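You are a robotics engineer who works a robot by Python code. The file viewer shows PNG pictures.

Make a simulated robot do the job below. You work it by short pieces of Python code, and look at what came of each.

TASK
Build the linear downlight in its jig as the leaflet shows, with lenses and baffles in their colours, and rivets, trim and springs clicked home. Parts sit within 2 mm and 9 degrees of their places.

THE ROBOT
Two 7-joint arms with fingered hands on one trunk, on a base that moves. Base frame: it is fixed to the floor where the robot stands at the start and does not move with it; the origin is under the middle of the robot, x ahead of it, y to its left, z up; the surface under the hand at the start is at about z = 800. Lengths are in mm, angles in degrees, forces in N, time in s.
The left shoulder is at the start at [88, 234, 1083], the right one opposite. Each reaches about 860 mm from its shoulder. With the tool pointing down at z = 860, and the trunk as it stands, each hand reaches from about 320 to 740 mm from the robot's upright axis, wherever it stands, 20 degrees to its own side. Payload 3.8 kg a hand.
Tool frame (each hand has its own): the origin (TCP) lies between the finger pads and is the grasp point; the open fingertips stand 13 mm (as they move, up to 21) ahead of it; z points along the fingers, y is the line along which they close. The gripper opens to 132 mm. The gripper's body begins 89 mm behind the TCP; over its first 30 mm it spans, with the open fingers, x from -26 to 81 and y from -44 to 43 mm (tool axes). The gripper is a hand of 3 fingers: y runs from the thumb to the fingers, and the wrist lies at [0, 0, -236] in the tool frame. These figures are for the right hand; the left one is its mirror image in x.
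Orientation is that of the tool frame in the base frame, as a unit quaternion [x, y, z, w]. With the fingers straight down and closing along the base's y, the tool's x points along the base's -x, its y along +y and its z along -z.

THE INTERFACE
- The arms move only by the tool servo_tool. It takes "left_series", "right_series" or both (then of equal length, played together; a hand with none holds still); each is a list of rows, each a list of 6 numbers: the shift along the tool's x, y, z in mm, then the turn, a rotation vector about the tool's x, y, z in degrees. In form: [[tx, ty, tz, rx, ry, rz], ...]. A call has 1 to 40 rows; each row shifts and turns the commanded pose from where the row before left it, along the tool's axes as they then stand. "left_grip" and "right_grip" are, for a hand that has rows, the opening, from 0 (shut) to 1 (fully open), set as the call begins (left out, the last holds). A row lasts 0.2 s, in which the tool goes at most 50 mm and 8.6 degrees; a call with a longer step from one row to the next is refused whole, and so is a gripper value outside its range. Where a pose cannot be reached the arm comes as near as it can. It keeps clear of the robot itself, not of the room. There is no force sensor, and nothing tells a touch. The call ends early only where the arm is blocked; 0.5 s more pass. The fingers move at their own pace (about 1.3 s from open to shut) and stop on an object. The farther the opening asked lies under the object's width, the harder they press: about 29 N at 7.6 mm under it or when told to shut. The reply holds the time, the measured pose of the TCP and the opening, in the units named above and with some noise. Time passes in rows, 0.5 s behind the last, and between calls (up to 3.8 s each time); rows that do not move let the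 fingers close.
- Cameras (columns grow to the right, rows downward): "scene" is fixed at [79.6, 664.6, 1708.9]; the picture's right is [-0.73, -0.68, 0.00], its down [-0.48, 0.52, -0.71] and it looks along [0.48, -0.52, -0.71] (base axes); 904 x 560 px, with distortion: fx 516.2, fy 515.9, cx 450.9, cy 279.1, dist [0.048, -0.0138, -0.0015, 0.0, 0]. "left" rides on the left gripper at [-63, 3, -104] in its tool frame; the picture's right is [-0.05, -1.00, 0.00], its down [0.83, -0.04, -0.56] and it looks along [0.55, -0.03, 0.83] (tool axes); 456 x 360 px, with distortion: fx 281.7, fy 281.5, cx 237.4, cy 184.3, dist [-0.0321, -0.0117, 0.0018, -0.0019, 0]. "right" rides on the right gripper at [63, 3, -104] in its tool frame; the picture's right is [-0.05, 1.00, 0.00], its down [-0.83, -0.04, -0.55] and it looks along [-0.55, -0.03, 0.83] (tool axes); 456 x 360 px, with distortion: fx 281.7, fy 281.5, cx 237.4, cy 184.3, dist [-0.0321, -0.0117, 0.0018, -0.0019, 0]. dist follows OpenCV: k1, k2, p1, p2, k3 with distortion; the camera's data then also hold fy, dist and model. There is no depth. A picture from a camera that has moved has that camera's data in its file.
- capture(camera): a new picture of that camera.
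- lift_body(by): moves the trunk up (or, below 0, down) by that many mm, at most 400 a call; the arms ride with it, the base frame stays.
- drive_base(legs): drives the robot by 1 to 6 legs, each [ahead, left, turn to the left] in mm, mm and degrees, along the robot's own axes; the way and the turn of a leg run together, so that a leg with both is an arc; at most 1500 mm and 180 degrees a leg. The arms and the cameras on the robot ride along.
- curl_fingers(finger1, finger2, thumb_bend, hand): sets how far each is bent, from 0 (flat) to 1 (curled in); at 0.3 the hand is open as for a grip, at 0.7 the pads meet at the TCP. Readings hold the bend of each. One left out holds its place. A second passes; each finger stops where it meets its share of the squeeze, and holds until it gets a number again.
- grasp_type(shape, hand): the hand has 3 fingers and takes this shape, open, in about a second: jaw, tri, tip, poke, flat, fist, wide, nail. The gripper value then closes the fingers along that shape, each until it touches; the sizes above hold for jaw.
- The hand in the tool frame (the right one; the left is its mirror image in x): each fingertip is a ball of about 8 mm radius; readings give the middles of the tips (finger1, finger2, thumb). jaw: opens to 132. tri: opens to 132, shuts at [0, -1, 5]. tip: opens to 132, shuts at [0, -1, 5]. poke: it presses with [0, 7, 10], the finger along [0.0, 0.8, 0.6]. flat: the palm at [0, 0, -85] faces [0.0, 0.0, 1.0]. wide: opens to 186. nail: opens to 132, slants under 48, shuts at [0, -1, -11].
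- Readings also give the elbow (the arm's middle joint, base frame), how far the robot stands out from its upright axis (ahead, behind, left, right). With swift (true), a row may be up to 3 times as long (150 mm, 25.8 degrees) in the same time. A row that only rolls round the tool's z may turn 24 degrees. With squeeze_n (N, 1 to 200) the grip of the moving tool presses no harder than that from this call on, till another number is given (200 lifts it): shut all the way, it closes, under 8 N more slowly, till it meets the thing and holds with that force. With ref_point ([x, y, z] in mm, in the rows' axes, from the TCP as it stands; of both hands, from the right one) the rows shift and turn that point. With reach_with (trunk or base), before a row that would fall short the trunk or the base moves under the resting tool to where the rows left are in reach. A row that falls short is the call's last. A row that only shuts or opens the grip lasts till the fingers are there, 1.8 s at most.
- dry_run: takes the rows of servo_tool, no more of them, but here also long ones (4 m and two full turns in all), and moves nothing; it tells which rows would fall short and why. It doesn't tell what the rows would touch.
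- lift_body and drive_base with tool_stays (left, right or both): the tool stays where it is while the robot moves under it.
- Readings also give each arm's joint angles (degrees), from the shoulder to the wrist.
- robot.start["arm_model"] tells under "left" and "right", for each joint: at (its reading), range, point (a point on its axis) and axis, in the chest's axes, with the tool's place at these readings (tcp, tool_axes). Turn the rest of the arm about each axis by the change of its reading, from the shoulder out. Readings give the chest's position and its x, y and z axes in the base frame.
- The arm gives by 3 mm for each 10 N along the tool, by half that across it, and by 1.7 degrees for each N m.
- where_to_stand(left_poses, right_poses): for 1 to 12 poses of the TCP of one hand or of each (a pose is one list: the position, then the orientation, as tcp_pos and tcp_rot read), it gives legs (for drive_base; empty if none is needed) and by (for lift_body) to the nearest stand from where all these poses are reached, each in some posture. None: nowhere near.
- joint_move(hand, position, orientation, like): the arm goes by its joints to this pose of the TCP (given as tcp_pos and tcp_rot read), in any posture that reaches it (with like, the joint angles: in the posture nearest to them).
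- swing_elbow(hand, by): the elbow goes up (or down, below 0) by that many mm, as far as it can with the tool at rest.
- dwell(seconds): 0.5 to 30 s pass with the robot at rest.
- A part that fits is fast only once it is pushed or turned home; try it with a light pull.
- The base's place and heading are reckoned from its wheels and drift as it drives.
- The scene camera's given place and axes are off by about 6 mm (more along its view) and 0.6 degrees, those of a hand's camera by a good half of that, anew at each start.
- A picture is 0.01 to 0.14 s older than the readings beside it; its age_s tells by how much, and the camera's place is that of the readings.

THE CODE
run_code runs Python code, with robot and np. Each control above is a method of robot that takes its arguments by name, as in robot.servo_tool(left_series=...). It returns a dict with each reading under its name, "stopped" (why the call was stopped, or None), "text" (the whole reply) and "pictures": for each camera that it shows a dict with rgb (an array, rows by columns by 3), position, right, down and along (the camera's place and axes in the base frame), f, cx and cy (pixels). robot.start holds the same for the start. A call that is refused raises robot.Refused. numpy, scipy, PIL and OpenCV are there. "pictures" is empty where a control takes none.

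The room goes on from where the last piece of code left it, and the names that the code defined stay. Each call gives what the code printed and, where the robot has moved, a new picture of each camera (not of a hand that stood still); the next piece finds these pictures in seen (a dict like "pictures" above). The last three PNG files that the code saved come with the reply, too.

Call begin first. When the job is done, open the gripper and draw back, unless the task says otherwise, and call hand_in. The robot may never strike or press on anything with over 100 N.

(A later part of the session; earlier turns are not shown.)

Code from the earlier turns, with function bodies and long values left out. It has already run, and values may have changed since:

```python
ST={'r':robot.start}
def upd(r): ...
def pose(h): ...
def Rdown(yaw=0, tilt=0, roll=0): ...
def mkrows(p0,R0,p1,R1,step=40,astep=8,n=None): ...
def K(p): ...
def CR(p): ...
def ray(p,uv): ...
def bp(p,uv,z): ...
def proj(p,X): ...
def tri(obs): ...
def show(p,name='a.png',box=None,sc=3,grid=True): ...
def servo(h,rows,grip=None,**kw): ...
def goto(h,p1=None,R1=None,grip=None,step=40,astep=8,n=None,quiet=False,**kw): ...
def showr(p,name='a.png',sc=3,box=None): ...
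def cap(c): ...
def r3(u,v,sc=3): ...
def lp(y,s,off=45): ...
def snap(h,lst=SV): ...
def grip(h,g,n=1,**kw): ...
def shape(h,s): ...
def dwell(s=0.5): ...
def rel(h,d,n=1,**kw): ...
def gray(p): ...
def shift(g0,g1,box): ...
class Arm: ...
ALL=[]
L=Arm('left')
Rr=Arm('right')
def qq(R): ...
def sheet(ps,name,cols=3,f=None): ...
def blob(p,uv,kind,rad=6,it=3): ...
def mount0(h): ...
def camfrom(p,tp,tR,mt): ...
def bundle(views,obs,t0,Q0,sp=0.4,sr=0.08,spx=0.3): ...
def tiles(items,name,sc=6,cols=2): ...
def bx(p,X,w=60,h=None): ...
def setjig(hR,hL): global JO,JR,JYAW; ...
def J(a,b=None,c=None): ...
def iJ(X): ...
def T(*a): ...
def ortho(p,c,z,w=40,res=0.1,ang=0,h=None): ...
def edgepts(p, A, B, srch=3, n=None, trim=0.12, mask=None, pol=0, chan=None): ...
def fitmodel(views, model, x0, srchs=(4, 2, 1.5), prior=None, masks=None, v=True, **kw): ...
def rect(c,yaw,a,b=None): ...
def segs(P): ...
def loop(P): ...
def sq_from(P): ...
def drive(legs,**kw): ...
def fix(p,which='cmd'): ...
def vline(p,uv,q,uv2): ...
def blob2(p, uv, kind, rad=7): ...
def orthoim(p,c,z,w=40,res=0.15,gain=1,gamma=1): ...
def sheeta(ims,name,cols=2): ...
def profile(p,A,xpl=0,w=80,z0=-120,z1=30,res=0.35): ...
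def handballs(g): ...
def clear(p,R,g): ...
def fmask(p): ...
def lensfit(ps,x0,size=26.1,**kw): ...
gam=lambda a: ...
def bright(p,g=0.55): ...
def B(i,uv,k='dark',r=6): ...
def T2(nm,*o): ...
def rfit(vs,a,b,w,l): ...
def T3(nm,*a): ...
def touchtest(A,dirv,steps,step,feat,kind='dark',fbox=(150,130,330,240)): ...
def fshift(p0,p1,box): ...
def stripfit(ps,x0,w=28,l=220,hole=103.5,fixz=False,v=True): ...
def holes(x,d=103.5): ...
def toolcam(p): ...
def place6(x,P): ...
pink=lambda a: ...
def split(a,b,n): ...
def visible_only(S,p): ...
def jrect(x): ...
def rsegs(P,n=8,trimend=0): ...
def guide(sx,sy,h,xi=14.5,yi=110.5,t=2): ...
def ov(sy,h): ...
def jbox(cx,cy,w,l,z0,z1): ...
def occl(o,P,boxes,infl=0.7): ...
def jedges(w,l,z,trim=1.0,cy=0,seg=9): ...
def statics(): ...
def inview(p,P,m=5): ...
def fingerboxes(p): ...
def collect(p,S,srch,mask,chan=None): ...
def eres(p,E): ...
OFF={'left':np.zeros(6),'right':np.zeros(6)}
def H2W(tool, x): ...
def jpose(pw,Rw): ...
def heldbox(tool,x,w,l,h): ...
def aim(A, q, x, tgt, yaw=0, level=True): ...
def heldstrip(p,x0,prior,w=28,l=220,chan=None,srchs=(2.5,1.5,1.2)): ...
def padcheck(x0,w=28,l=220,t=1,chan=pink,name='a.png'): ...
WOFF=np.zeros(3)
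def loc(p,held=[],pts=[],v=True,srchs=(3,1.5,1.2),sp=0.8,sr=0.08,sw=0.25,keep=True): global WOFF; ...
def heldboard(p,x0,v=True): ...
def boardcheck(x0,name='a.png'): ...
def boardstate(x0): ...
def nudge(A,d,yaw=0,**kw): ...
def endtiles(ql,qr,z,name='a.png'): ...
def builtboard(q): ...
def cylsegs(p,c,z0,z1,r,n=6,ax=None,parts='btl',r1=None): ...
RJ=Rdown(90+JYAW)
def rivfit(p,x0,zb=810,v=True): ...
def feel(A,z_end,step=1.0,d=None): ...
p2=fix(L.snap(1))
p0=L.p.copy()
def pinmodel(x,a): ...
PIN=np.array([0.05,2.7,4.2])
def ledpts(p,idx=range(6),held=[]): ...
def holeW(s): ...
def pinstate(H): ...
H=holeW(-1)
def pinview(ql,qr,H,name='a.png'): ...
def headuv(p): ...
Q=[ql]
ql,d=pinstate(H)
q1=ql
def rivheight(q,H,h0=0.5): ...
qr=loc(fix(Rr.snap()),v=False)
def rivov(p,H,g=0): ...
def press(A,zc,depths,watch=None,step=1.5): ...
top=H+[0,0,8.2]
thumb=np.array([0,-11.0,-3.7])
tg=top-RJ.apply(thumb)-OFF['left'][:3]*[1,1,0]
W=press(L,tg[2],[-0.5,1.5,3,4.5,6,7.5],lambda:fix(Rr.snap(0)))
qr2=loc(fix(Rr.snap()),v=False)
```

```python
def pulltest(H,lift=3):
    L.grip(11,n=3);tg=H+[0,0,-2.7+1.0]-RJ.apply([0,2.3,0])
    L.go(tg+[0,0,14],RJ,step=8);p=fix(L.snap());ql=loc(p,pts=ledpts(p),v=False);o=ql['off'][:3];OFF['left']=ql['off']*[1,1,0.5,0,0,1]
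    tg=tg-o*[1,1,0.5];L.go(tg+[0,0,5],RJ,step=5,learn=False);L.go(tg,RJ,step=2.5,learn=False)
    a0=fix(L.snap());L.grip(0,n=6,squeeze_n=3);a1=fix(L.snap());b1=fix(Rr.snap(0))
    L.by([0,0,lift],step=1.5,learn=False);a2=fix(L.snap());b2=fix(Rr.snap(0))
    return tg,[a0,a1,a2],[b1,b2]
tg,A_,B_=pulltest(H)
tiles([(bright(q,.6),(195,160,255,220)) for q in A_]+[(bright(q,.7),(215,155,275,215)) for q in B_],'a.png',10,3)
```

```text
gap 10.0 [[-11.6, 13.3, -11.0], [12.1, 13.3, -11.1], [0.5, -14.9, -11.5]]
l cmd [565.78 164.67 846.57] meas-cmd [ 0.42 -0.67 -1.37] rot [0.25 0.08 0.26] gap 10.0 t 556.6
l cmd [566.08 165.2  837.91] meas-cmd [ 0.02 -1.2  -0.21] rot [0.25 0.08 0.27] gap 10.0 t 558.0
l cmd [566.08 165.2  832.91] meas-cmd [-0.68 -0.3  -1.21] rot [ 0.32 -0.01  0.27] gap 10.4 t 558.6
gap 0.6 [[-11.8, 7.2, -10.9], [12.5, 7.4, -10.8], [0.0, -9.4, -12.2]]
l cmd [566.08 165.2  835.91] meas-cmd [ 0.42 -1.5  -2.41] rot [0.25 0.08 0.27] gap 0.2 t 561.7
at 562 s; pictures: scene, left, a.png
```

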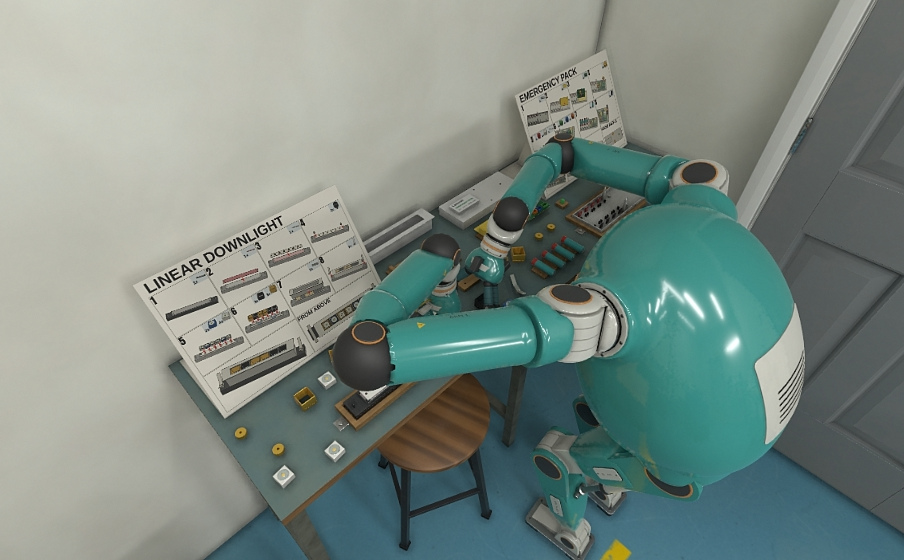

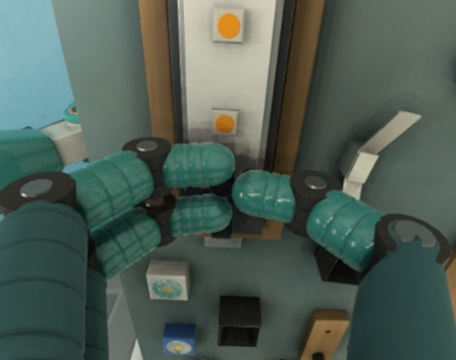

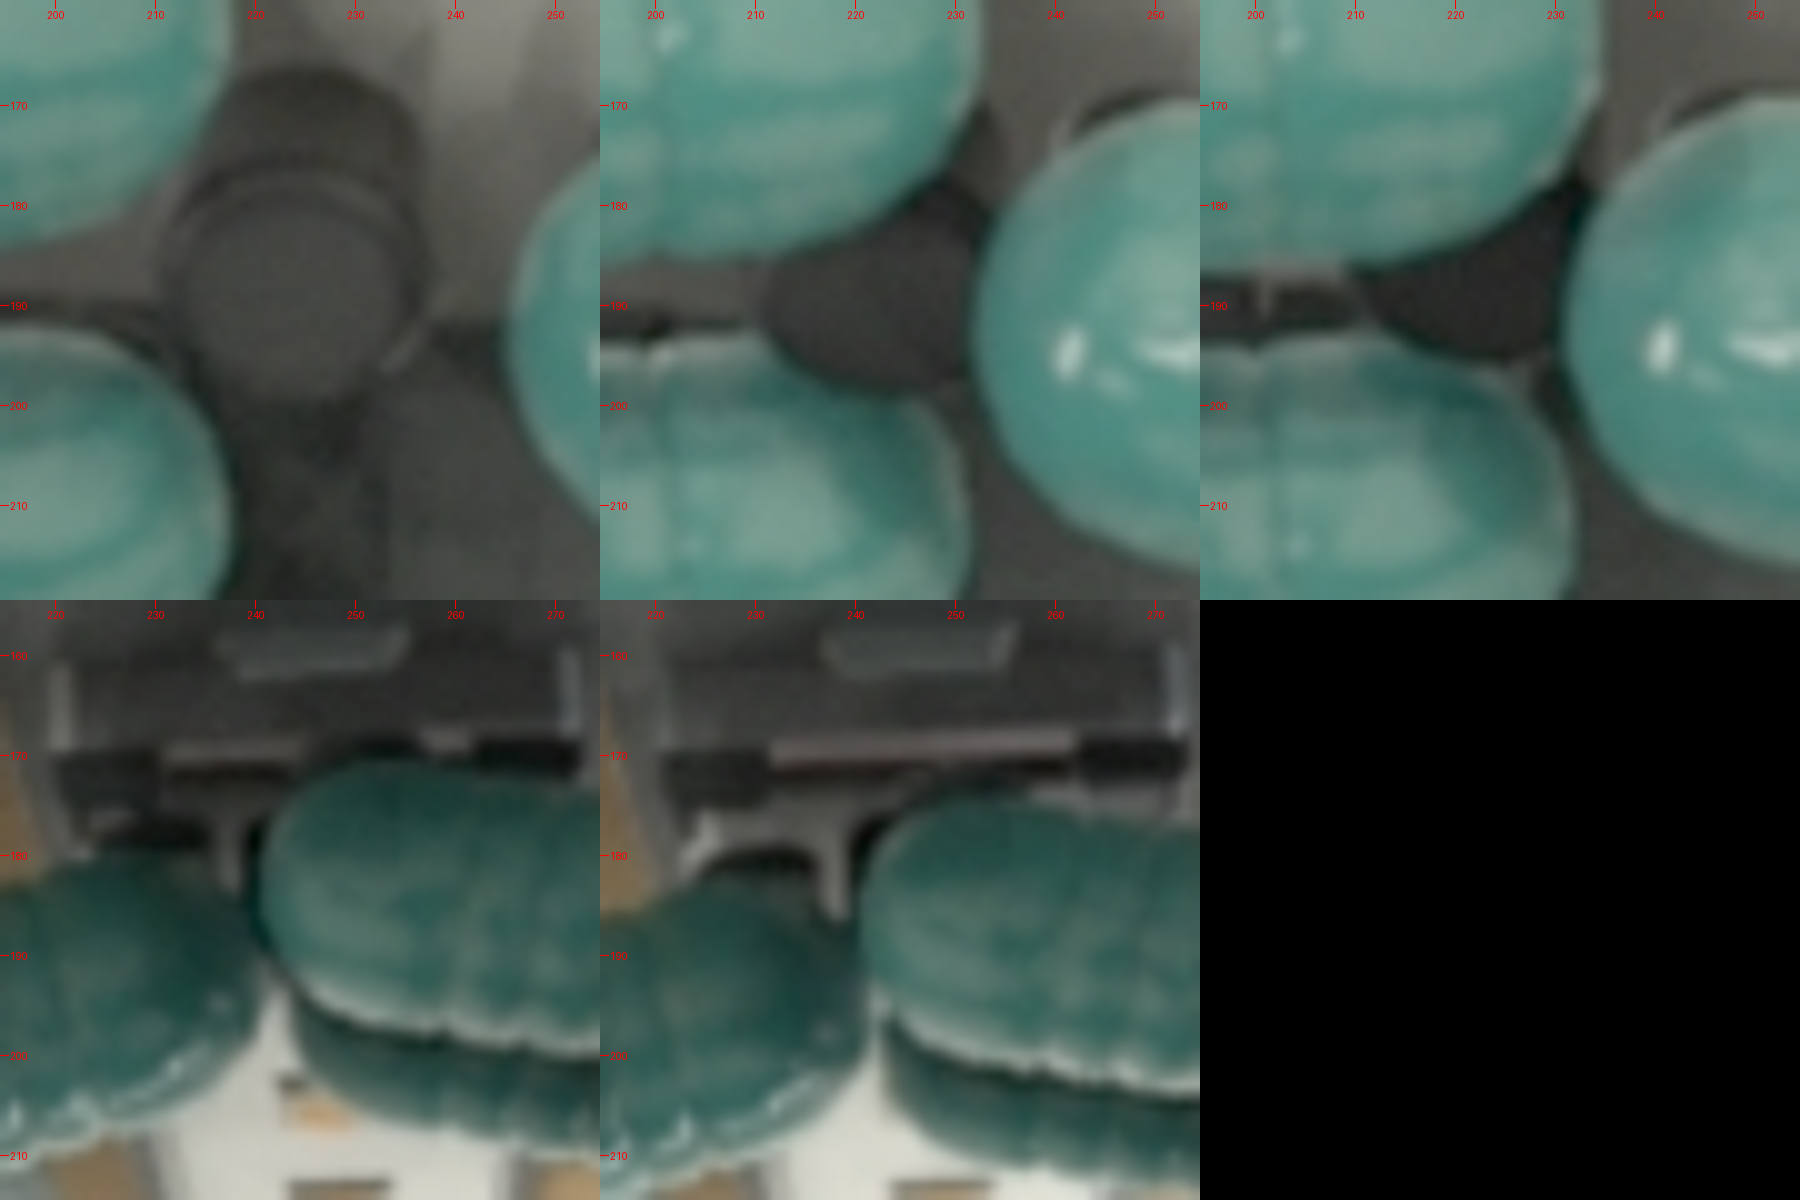

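```python
L.grip(12,n=3);L.by([0,0,25],step=6,learn=False);qr3=loc(fix(Rr.snap()),v=False);x=rivheight(qr3,H,0.5)
BUILT=[jbox(0,0,28,220,0,2.6),jbox(0,-103.5,11,11,2,11.5)]
Rr.go(Rr.p+[0,-50,40],step=25);Rv=Rdown(87.3,-52);Rr.go([630,-200,930],Rv)
L.by([0,0,25]);L.grip(10,n=3);L.go([645,-40,880],RJ);L.go([645,-40,820],RJ,step=15)
p=fix(L.snap());c=rivfit(p,[642.7,-39.9],809)
tg=np.r_[c,806.3]-RJ.apply([0,1.8,0]);L.go(tg+[0,0,5],RJ,step=4,learn=False);p=fix(L.snap());c=rivfit(p,c,809);tg=np.r_[c,806.3]-RJ.apply([0,1.8,0])
L.go(tg,RJ,step=2,learn=False);p1=fix(L.snap());c1=rivfit(p1,c,809);print(RJ.inv().apply(np.r_[c1,809]-L.p),p1['tips'])
tiles([(bright(qr3,.7),(215,155,275,215)),(bright(p1,.7),(195,155,255,215))],'a.png',10,3)
```

```text
gap 11.4 [[-10.9, 13.8, -11.9], [12.1, 13.9, -11.3], [0.1, -14.5, -12.3]]
l cmd [566.08 165.2  860.91] meas-cmd [-0.28 -0.8  -0.71] rot [0.25 0.08 0.27] gap 11.4 t 565.0
rivet [-0.33 -0.01  0.  ] gap under head 1.1
r cmd [561.29  53.32 898.68] meas-cmd [ 0.81 -1.12  0.72] rot [ 0.17 -0.15 -0.23] gap 131.3 t 566.5
r cmd [ 630.06 -199.99  930.  ] meas-cmd [ 1.24 -0.51  0.6 ] rot [0.12 0.05 0.2 ] gap 131.3 t 568.4
l cmd [566.1  165.2  885.91] meas-cmd [ 0.4  -0.3   0.29] rot [ 0.16 -0.01  0.26] gap 11.4 t 569.1
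gap 11.4 [[-12.7, 13.1, -11.5], [12.5, 13.1, -11.1], [0.1, -14.1, -12.7]]
l cmd [645.08 -39.99 879.94] meas-cmd [ 1.42  0.19 -1.64] rot [0.4  0.23 0.34] gap 11.4 t 571.5
l cmd [645.03 -39.98 819.91] meas-cmd [ 1.07 -0.22 -1.91] rot [0.23 0.08 0.18] gap 11.4 t 572.6
fit [642.47 -41.32] n 28 med|r| 0.32
l cmd [644.27 -41.41 811.3 ] meas-cmd [ 1.03 -0.29 -1.8 ] rot [0.24 0.08 0.19] gap 11.4 t 574.0
fit [642.62 -40.7 ] n 29 med|r| 0.37
l cmd [644.41 -40.78 806.3 ] meas-cmd [ 0.09 -0.32 -0.3 ] rot [ 0.16 -0.    0.19] gap 11.7 t 575.4
fit [643.5  -39.95] n 31 med|r| 0.42
[-0.79  0.95 -2.7 ] [[-12.7, 13.1, -11.5], [12.5, 13.1, -11.1], [0.1, -14.1, -12.7]]
at 576 s; pictures: scene, right, left, a.png
```

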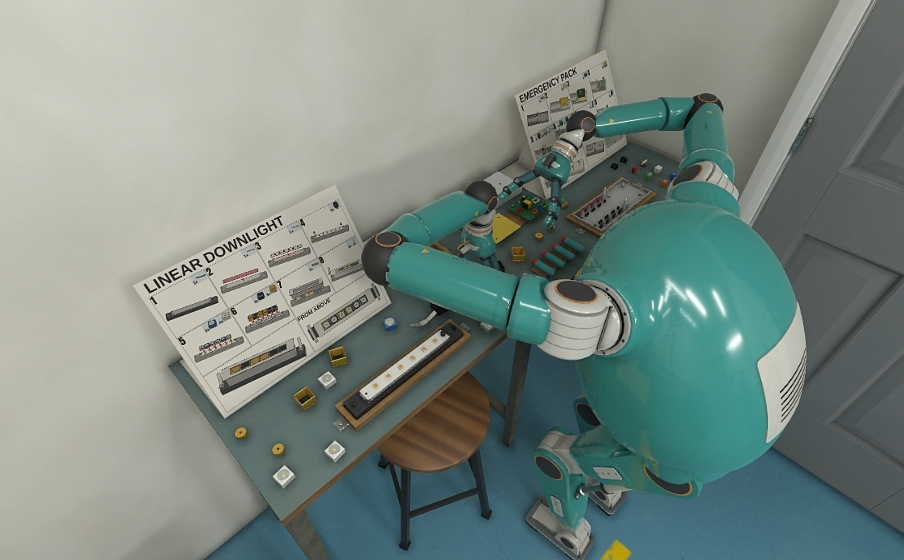

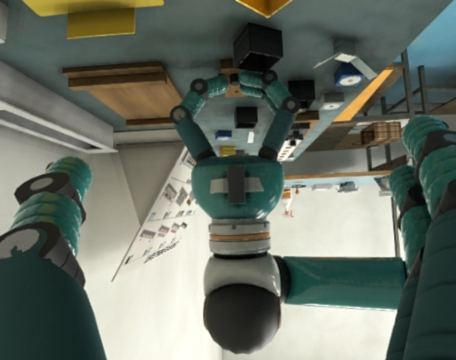

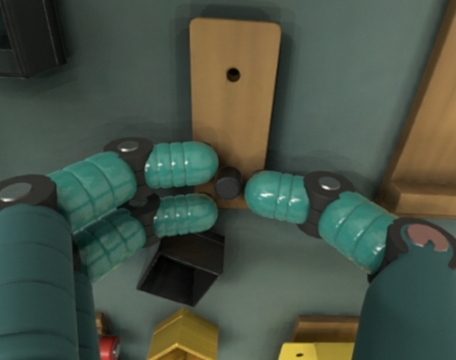

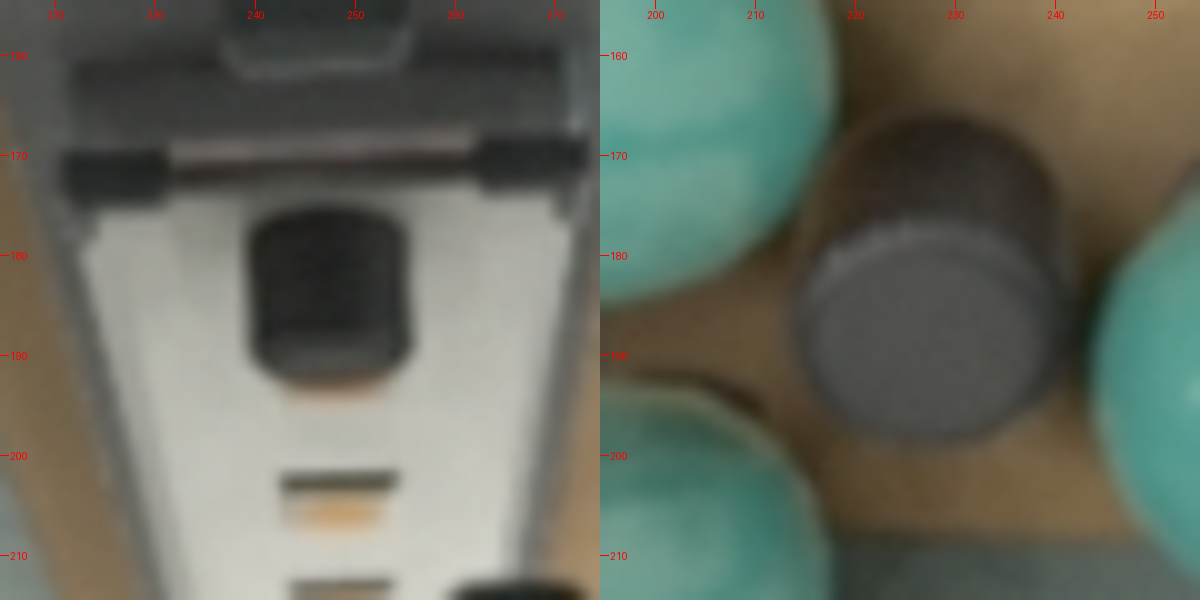

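```python
import inspect
print(L.p, L.R.as_quat())
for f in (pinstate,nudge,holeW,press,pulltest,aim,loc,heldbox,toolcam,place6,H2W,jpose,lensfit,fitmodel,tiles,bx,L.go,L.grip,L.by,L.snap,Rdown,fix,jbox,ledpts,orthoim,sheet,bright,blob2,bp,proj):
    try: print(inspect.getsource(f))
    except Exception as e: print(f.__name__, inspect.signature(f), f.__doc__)
```

```text
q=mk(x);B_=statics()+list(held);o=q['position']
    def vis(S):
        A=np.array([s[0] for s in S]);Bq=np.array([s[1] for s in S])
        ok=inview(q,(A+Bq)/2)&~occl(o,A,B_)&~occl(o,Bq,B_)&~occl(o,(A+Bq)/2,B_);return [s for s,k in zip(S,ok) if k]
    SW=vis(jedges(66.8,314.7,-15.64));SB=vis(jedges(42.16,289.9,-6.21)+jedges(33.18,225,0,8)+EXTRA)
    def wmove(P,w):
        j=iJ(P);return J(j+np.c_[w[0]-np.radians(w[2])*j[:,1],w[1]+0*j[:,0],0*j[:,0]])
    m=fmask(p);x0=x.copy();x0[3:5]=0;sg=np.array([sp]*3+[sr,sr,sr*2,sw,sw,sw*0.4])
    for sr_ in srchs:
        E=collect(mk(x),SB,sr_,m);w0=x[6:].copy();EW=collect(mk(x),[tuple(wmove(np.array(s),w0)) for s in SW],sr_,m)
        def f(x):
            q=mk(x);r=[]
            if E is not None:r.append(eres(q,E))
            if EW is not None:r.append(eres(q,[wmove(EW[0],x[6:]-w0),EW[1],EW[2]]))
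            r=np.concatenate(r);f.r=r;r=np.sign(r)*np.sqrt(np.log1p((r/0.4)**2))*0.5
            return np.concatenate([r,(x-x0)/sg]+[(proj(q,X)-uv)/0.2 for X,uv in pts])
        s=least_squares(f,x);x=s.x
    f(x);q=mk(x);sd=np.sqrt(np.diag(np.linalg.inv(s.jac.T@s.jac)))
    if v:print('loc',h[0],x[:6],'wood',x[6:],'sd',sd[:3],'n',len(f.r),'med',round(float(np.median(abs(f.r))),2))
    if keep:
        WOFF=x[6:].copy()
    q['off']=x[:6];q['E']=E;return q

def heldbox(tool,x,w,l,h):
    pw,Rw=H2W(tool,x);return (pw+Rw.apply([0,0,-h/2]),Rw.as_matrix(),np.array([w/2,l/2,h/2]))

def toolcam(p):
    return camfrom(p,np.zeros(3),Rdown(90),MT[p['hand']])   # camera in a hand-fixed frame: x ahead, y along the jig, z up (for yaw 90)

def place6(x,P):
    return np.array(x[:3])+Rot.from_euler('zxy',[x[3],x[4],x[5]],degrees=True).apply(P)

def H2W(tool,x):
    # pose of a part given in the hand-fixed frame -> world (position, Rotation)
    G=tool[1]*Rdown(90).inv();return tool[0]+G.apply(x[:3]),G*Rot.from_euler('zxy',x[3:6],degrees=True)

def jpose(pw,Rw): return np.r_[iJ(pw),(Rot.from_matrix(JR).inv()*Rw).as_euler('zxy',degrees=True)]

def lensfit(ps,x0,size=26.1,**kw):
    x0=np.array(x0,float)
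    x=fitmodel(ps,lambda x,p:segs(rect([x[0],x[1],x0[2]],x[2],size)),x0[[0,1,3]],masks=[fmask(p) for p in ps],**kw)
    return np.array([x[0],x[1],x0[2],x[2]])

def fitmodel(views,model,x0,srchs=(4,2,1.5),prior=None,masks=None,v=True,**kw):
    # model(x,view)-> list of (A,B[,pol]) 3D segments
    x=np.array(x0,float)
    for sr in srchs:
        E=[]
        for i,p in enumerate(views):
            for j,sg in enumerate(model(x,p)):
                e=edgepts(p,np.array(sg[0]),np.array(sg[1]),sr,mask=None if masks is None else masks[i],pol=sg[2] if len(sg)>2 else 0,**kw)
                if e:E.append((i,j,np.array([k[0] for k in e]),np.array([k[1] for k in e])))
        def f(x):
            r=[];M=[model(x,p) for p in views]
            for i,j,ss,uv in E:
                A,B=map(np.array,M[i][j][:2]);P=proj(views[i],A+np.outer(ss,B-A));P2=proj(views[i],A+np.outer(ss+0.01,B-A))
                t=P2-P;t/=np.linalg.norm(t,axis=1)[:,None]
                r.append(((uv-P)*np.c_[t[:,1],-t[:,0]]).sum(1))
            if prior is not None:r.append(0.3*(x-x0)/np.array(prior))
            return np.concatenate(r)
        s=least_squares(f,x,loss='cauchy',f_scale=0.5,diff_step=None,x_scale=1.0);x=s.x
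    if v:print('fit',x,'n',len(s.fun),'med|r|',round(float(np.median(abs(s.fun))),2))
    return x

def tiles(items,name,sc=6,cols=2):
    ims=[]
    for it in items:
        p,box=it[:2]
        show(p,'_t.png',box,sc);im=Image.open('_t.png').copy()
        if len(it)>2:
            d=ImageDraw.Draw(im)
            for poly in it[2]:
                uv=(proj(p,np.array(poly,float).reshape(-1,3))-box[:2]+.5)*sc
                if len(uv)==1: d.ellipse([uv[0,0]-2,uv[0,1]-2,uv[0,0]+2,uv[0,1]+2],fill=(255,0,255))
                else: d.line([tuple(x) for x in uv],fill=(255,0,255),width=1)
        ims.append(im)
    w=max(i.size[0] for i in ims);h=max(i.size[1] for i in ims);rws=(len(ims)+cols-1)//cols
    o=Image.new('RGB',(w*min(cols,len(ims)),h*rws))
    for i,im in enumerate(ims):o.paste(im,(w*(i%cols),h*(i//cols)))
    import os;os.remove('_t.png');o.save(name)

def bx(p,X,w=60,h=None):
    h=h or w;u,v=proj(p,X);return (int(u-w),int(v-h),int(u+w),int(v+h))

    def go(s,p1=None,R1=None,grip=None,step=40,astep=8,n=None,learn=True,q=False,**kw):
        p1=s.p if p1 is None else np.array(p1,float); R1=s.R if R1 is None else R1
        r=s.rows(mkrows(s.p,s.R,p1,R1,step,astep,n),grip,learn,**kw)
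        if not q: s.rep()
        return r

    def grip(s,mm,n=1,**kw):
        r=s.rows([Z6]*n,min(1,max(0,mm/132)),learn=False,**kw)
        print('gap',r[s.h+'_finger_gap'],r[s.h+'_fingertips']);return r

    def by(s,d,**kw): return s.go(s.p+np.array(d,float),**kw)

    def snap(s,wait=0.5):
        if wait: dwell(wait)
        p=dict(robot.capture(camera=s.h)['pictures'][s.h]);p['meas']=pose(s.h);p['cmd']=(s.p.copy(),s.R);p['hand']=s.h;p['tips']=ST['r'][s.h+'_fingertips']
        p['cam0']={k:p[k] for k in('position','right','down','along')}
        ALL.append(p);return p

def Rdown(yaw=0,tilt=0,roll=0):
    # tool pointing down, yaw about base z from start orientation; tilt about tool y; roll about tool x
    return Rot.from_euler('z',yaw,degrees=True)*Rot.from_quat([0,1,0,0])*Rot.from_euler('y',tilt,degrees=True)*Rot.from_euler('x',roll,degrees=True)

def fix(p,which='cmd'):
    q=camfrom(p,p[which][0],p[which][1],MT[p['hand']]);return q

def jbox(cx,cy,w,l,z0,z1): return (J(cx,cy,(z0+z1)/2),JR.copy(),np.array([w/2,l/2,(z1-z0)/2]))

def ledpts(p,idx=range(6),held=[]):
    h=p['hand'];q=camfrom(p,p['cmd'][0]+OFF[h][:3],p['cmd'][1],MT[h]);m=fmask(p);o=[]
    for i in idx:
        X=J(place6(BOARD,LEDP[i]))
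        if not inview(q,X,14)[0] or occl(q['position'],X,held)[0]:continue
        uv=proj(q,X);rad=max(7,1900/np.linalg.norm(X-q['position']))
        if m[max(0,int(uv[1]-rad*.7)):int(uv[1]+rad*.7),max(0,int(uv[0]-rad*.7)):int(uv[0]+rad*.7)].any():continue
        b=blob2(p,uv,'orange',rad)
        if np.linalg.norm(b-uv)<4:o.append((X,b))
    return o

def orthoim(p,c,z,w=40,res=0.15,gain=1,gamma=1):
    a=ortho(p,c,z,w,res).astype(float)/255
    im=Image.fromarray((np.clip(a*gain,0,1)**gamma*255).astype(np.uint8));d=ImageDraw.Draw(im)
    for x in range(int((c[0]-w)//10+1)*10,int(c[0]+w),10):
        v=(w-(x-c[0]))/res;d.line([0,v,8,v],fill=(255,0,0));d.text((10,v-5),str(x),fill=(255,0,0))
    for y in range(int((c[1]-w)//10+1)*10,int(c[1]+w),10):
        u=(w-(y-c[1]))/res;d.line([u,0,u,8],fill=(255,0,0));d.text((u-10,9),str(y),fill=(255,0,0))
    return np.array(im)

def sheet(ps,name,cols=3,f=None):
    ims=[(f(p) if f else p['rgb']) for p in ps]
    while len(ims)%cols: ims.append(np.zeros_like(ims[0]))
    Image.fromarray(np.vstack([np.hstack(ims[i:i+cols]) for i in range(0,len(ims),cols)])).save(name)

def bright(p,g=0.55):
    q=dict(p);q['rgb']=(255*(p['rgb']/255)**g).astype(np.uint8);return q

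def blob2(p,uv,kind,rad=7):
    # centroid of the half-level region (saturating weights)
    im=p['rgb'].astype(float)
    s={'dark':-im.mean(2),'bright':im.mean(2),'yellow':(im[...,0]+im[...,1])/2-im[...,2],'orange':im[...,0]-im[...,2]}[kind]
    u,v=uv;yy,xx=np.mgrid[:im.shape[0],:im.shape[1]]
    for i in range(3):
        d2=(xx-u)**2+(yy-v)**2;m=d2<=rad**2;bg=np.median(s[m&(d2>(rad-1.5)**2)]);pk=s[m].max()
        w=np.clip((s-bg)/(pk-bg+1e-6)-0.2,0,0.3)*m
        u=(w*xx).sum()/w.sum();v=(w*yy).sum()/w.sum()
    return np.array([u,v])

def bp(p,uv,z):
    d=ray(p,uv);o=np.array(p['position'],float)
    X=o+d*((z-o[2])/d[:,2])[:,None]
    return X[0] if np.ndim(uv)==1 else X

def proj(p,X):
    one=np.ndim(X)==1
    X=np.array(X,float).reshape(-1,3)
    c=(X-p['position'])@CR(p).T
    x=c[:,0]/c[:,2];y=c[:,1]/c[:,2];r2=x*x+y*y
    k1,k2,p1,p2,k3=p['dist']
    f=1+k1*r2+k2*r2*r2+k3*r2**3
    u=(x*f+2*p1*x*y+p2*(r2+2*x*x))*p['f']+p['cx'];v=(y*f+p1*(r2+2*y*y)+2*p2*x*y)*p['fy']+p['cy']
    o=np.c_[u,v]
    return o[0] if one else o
at 576 s; pictures: none, as the robot has not moved
```

```python
print(L.p, L.R.as_quat())
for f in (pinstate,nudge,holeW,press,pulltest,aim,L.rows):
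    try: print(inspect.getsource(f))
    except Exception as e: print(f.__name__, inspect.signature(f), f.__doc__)
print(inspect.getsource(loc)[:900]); print(OFF,WOFF,PIN,len(BUILT))
```

```text
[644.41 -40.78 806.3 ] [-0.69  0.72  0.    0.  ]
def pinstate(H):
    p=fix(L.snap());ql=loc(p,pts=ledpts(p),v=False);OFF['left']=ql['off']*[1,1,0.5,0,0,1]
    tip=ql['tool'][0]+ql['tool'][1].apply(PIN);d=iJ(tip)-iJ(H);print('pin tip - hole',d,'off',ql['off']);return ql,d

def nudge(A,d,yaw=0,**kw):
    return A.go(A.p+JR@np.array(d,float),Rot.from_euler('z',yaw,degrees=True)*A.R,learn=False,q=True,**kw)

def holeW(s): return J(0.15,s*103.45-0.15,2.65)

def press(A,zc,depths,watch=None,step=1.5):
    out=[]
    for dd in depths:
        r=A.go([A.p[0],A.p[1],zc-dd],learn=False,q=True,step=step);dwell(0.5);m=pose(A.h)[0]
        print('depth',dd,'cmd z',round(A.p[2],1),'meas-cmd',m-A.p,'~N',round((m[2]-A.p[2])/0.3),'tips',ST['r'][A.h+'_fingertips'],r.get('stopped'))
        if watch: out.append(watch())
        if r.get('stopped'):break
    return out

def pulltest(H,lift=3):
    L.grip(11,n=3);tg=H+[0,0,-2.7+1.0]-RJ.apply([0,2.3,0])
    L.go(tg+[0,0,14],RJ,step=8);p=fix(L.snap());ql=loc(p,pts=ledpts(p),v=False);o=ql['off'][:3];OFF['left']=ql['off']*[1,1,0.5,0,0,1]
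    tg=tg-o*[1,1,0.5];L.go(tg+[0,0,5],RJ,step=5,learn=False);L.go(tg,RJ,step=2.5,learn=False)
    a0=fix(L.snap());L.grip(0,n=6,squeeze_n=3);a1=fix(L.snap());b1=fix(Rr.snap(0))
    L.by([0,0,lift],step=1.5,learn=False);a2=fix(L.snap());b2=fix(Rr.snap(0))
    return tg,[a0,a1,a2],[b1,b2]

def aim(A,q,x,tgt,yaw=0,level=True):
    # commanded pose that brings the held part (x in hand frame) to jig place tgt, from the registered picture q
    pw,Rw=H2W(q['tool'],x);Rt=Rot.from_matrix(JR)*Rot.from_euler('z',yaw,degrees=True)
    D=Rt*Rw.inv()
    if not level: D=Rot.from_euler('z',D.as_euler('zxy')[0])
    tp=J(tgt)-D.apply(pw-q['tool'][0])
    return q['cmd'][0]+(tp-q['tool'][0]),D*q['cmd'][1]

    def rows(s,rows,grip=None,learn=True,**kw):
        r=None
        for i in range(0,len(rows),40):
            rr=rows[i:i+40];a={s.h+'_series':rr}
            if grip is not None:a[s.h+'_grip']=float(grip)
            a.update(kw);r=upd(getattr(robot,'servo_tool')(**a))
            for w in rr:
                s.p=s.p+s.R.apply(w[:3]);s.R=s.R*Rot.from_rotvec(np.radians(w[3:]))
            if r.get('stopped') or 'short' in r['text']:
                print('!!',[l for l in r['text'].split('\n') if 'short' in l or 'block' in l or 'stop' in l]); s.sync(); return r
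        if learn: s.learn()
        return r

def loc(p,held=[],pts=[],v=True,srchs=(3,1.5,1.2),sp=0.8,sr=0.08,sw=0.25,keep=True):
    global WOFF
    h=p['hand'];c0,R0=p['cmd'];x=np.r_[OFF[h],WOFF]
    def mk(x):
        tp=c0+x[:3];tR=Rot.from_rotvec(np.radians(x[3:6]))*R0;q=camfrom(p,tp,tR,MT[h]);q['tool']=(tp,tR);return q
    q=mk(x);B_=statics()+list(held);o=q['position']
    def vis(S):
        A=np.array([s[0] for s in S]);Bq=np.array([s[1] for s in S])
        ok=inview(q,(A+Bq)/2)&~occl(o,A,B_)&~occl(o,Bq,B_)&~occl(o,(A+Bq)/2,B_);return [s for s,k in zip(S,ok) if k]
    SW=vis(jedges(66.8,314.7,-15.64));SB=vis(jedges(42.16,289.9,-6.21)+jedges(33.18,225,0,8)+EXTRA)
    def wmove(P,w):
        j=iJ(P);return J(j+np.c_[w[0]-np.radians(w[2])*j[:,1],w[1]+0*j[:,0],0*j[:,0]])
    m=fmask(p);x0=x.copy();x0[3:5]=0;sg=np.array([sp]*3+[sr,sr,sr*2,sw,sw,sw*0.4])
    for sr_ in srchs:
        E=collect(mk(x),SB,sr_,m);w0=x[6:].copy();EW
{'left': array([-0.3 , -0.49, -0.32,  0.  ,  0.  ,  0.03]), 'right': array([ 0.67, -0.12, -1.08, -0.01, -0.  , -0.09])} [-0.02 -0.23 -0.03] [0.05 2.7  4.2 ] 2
at 576 s; pictures: none, as the robot has not moved
```

```python
L.grip(0,n=6,squeeze_n=3)
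p0=L.snap(0.3)
L.by([0,0,6],step=2,learn=False)
p1=L.snap(0.3)
L.by([0,0,14],step=3,learn=False)
p2=L.snap(0.3)
print(ST['r']['left_finger_gap'])
tiles([(bright(p),(150,120,330,300)) for p in (p0,p1,p2)],'a.png',3,3)
```

```text
gap 2.7 [[-12.0, 7.6, -11.0], [11.7, 7.4, -12.0], [0.2, -10.1, -12.5]]
Traceback (most recent call last):
  File "code97", line 2, in <module>
    p0=L.snap(0.3)
  File "code14", line 45, in snap
    if wait: dwell(wait)
             ~~~~~^^^^^^
  File "code12", line 2, in dwell
    def dwell(s=0.5): return upd(robot.dwell(seconds=s))
                                 ~~~~~~~~~~~^^^^^^^^^^^
Refused: 0.3 is not a number from 0.5 to 30
at 577 s; pictures: scene, left
```

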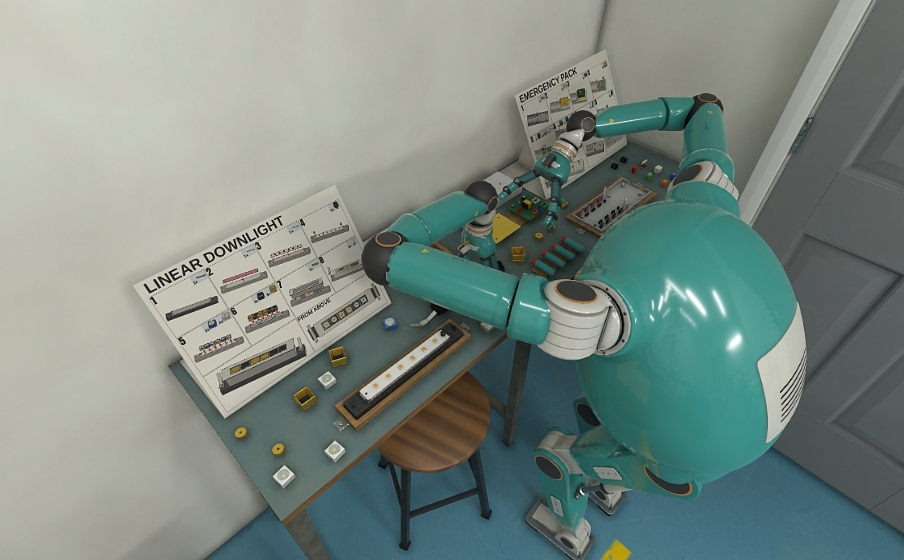

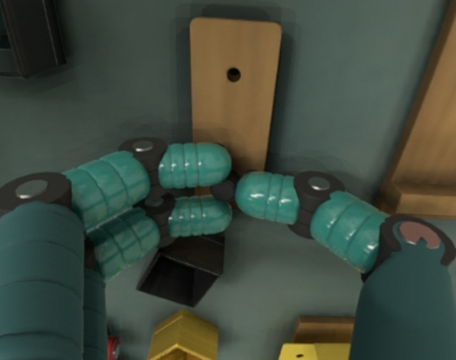

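```python
p0=L.snap(0.5)
L.by([0,0,6],step=2,learn=False)
p1=L.snap(0.5)
L.by([0,0,14],step=3,learn=False)
p2=L.snap(0.5)
print(ST['r']['left_finger_gap'],ST['r']['left_fingertips'])
tiles([(bright(p),(150,120,330,300)) for p in (p0,p1,p2)],'a.png',3,3)
```

```text
l cmd [644.41 -40.78 812.3 ] meas-cmd [ 0.59 -0.82 -1.4 ] rot [0.24 0.08 0.19] gap 2.3 t 578.7
l cmd [644.41 -40.78 826.3 ] meas-cmd [-0.41 -0.52 -1.1 ] rot [0.24 0.08 0.19] gap 0.9 t 580.5
0.9 [[-12.0, 7.6, -11.0], [12.0, 6.2, -10.5], [-0.4, -9.5, -11.5]]
at 581 s; pictures: scene, left, a.png
```

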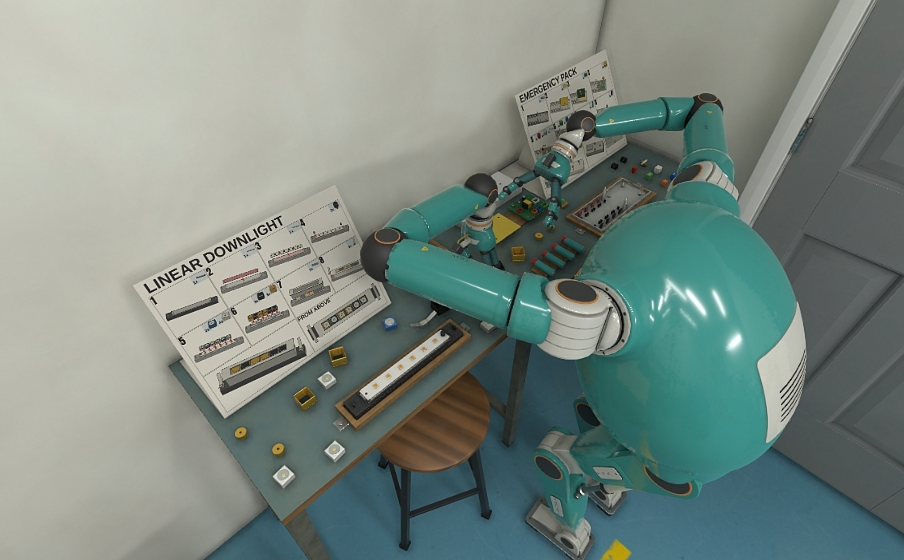

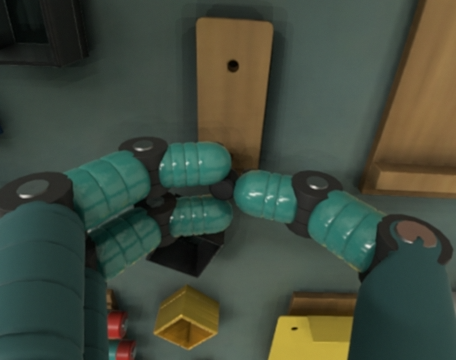

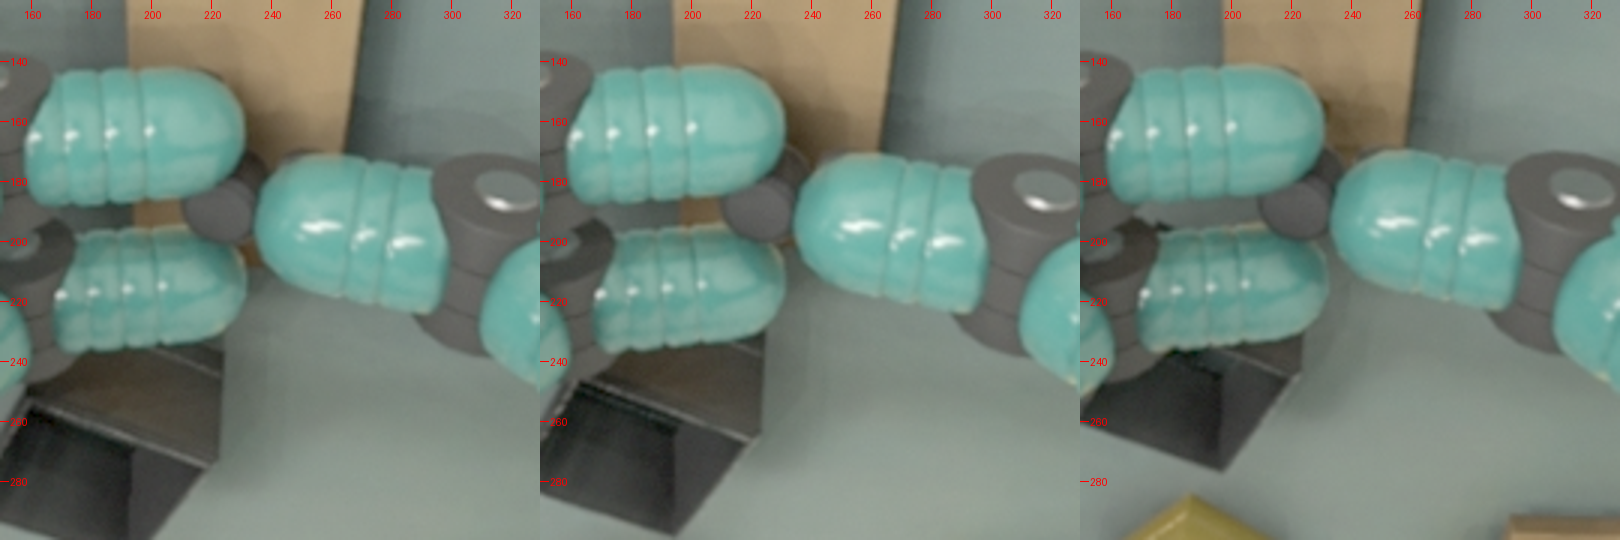

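```python
for i,p in list(enumerate(ALL))[-60:]:
    print(i,p['hand'],p['cmd'][0],(p['cmd'][1]*Rdown(0).inv()).as_euler('xyz',degrees=True).round(1))
```

```text
153 right [560.85 108.47 866.58] [ 0.   0.  87.2]
154 left [572.54 353.27 851.52] [-0.   0.  87.2]
155 left [644.99   0.05 850.02] [ 0.  30.  87.3]
156 left [644.98 -29.98 844.96] [ 0.  -0.  87.3]
157 left [645.02 -60.02 850.02] [ 0.  -5.  87.3]
158 left [650.03 -20.06 850.01] [-0.  15.  -2.7]
159 left [646.53  -0.01 834.97] [ 0.  -0.  87.2]
160 left [647.91   0.26 811.99] [ 0.  -0.  87.2]
161 left [647.91   0.26 803.99] [ 0.  -0.  87.2]
162 left [647.91   0.26 807.99] [ 0.  -0.  87.2]
163 left [646.59  -0.24 806.2 ] [ 0.   0.  87.2]
164 left [646.59  -0.24 806.2 ] [ 0.   0.  87.2]
165 left [646.59  -0.24 806.2 ] [ 0.   0.  87.2]
166 left [646.59  -0.24 818.2 ] [ 0.   0.  87.2]
167 left [646.96  -0.49 806.3 ] [ 0.   0.  87.2]
168 left [646.96  -0.49 806.3 ] [ 0.   0.  87.2]
169 left [646.96  -0.49 810.3 ] [ 0.   0.  87.2]
170 left [647.    -0.52 882.32] [ 0.  -0.  87.2]
171 right [645.   -75.04 881.95] [  0.  -52.   87.3]
172 left [647.    -0.52 882.32] [ 0.  -0.  87.2]
173 left [647.    -0.52 882.32] [ 0.  0. 45.]
174 right [645.   -75.04 881.95] [  0.  -52.   87.3]
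175 left [647.    -0.52 882.32] [ 0.  0. -3.]
176 right [645.   -75.04 881.95] [  0.  -52.   87.3]
177 left [647.    -0.52 882.32] [  0.   0. 135.]
178 right [645.   -75.04 881.95] [  0.  -52.   87.3]
179 left [647.    -0.52 882.32] [  0.   0. 177.]
180 right [645.   -75.04 881.95] [  0.  -52.   87.3]
181 left [566.17 164.7  846.49] [ 0.  -0.  87.2]
182 right [561.18 103.4  858.7 ] [  0.  -35.   87.2]
183 left [566.25 165.64 840.03] [ 0.  -0.  87.2]
184 left [566.6  166.   840.03] [ 0.  -0.  87.2]
185 left [566.35 165.8  840.03] [ 0.  -0.  87.2]
186 right [561.18 103.4  858.7 ] [  0.  -35.   87.2]
187 left [566.35 165.8  838.03] [ 0.  -0.  87.2]
188 left [566.35 165.8  836.03] [ 0.  -0.  87.2]
189 left [566.35 165.8  834.03] [ 0.  -0.  87.2]
190 right [561.18 103.4  858.7 ] [  0.  -35.   87.2]
191 left [566.35 165.8  832.53] [ 0.  -0.  87.2]
192 right [561.18 103.4  858.7 ] [  0.  -35.   87.2]
193 right [561.18 103.4  858.7 ] [  0.  -35.   87.2]
194 right [561.18 103.4  858.7 ] [  0.  -35.   87.2]
195 right [561.18 103.4  858.7 ] [  0.  -35.   87.2]
196 right [561.18 103.4  858.7 ] [  0.  -35.   87.2]
197 right [561.18 103.4  858.7 ] [  0.  -35.   87.2]
198 right [561.18 103.4  858.7 ] [  0.  -35.   87.2]
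199 right [561.18 103.4  858.7 ] [  0.  -35.   87.2]
200 left [565.78 164.67 846.57] [-0.   0.  87.2]
201 left [566.08 165.2  832.91] [ 0.   0.  87.2]
202 left [566.08 165.2  832.91] [ 0.   0.  87.2]
203 right [561.18 103.4  858.7 ] [  0.  -35.   87.2]
204 left [566.08 165.2  835.91] [ 0.   0.  87.2]
205 right [561.18 103.4  858.7 ] [  0.  -35.   87.2]
206 right [561.18 103.4  858.7 ] [  0.  -35.   87.2]
207 left [645.03 -39.98 819.91] [-0.  -0.  87.2]
208 left [644.27 -41.41 811.3 ] [ 0.   0.  87.2]
209 left [644.41 -40.78 806.3 ] [ 0.   0.  87.2]
210 left [644.41 -40.78 806.3 ] [ 0.   0.  87.2]
211 left [644.41 -40.78 812.3 ] [ 0.   0.  87.2]
212 left [644.41 -40.78 826.3 ] [ 0.   0.  87.2]
at 581 s; pictures: none, as the robot has not moved
```

```python
L.go([644.4,-40.8,882.3],RJ,step=15)
L.go([647,-0.5,882.3],RJ,step=15)
Rr.go([645,-75,882],Rdown(87.3,-52))
a=fix(L.snap());b=fix(Rr.snap(0))
old=fix(ALL[171]);oa=fix(ALL[170])
tip=L.p+L.R.apply(PIN)
tiles([(bright(old),bx(b,tip,40),[[tip]]),(bright(b),bx(b,tip,40),[[tip]]),(bright(oa),(190,150,270,230)),(bright(a),(190,150,270,230))],'a.png',8,2)
```

```text
l cmd [644.46 -40.81 882.23] meas-cmd [ 0.54  0.51 -1.03] rot [0.24 0.07 0.19] gap 0.9 t 582.2
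l cmd [647.09  -0.51 882.26] meas-cmd [ 2.01 -0.19 -1.36] rot [0.24 0.08 0.18] gap 0.9 t 583.3
r cmd [645.08 -75.01 882.  ] meas-cmd [0.32 0.11 0.7 ] rot [ 0.05  0.12 -0.12] gap 131.3 t 584.5
at 585 s; pictures: scene, right, left, a.png
```

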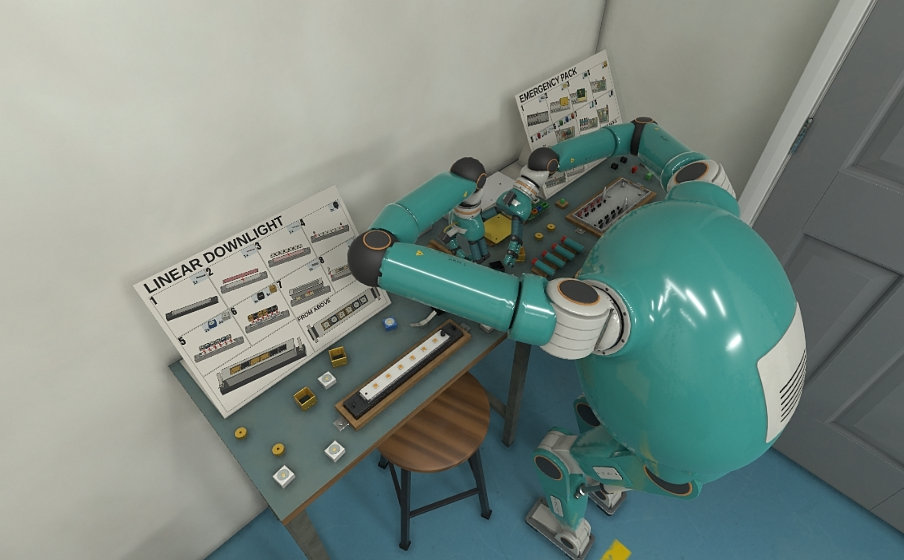

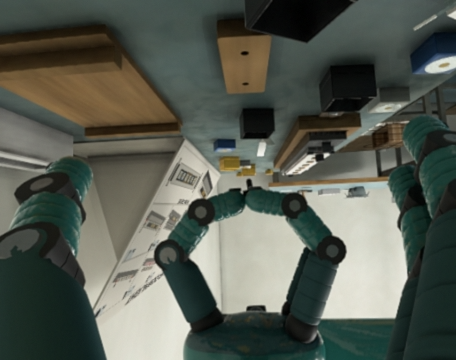

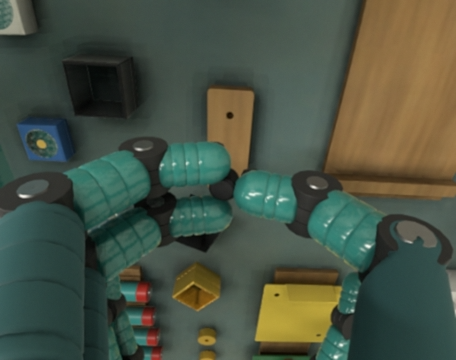

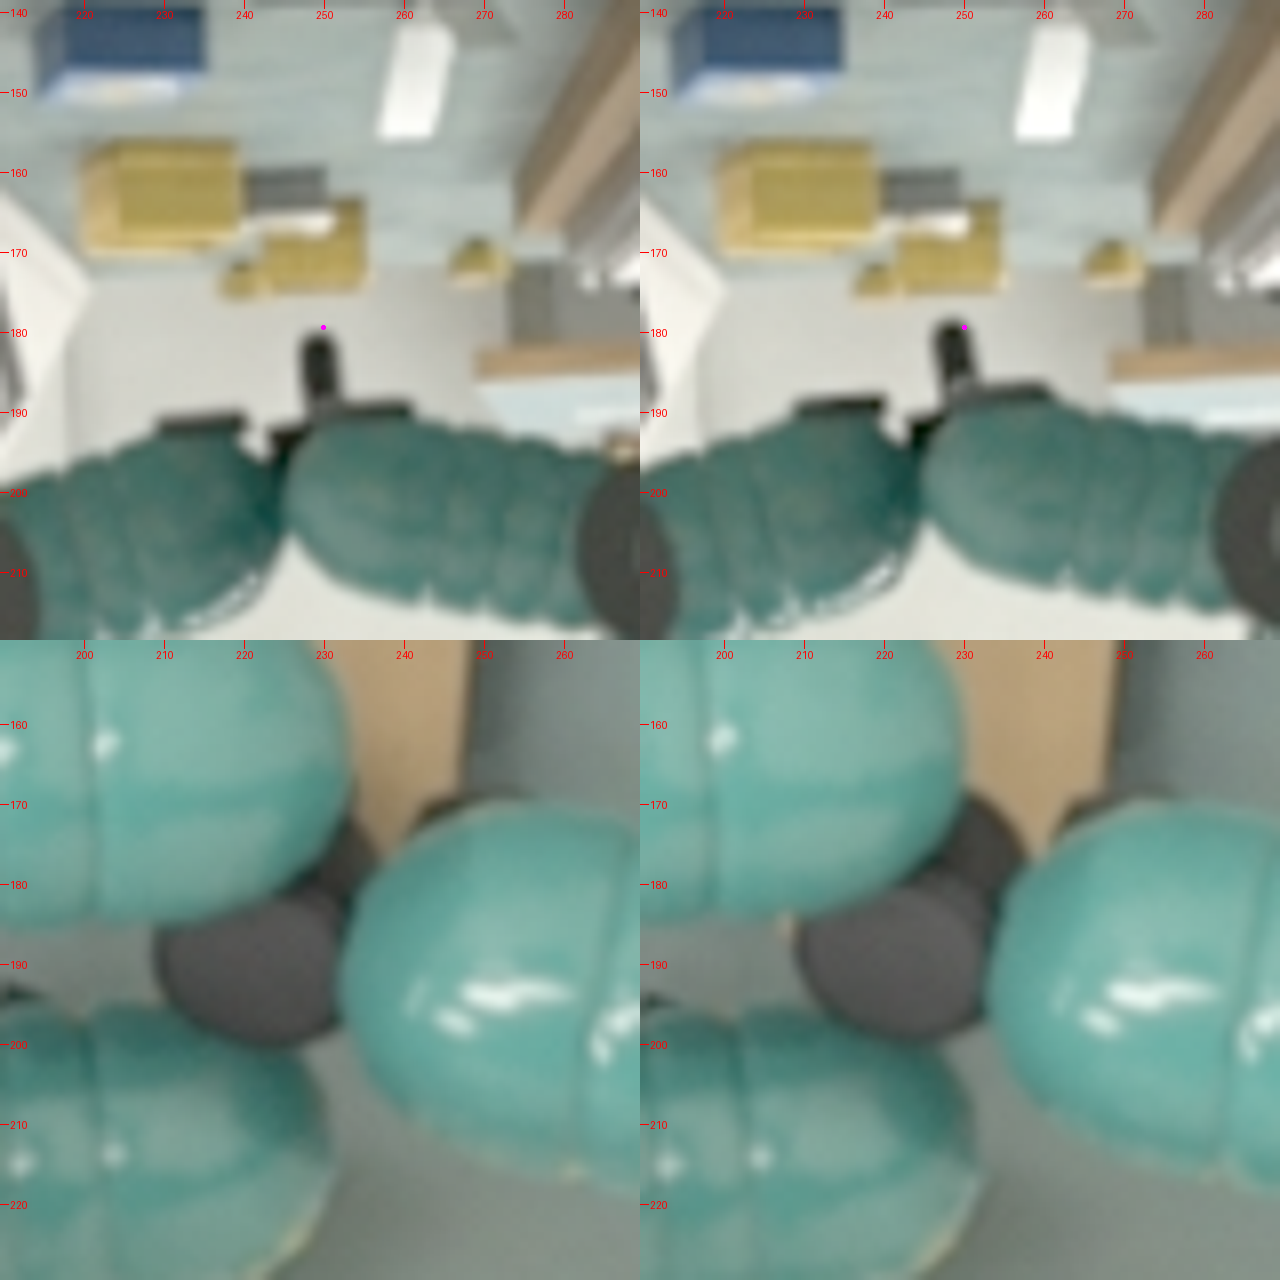

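```python
S=[]
for yaw,k in ((45,174),(-3,176)):
    L.go(None,Rdown(yaw),astep=8)
    L.snap();b=fix(Rr.snap(0));S+=[(bright(fix(ALL[k])),bx(b,tip,30),[[L.p+L.R.apply(PIN)]]),(bright(b),bx(b,tip,30),[[L.p+L.R.apply(PIN)]])]
L.go(None,RJ,astep=8)
tiles(S,'a.png',10,2)
```

```text
l cmd [647.09  -0.51 882.26] meas-cmd [ 1.71 -0.79 -1.26] rot [0.21 0.09 0.28] gap 0.9 t 586.6
l cmd [647.09  -0.51 882.26] meas-cmd [-0.59 -0.79 -0.66] rot [ 0.23 -0.01  0.25] gap 0.9 t 588.9
l cmd [647.09  -0.51 882.26] meas-cmd [-0.29 -0.39 -0.66] rot [0.   0.16 0.19] gap 0.9 t 592.1
at 592 s; pictures: scene, a.png
```

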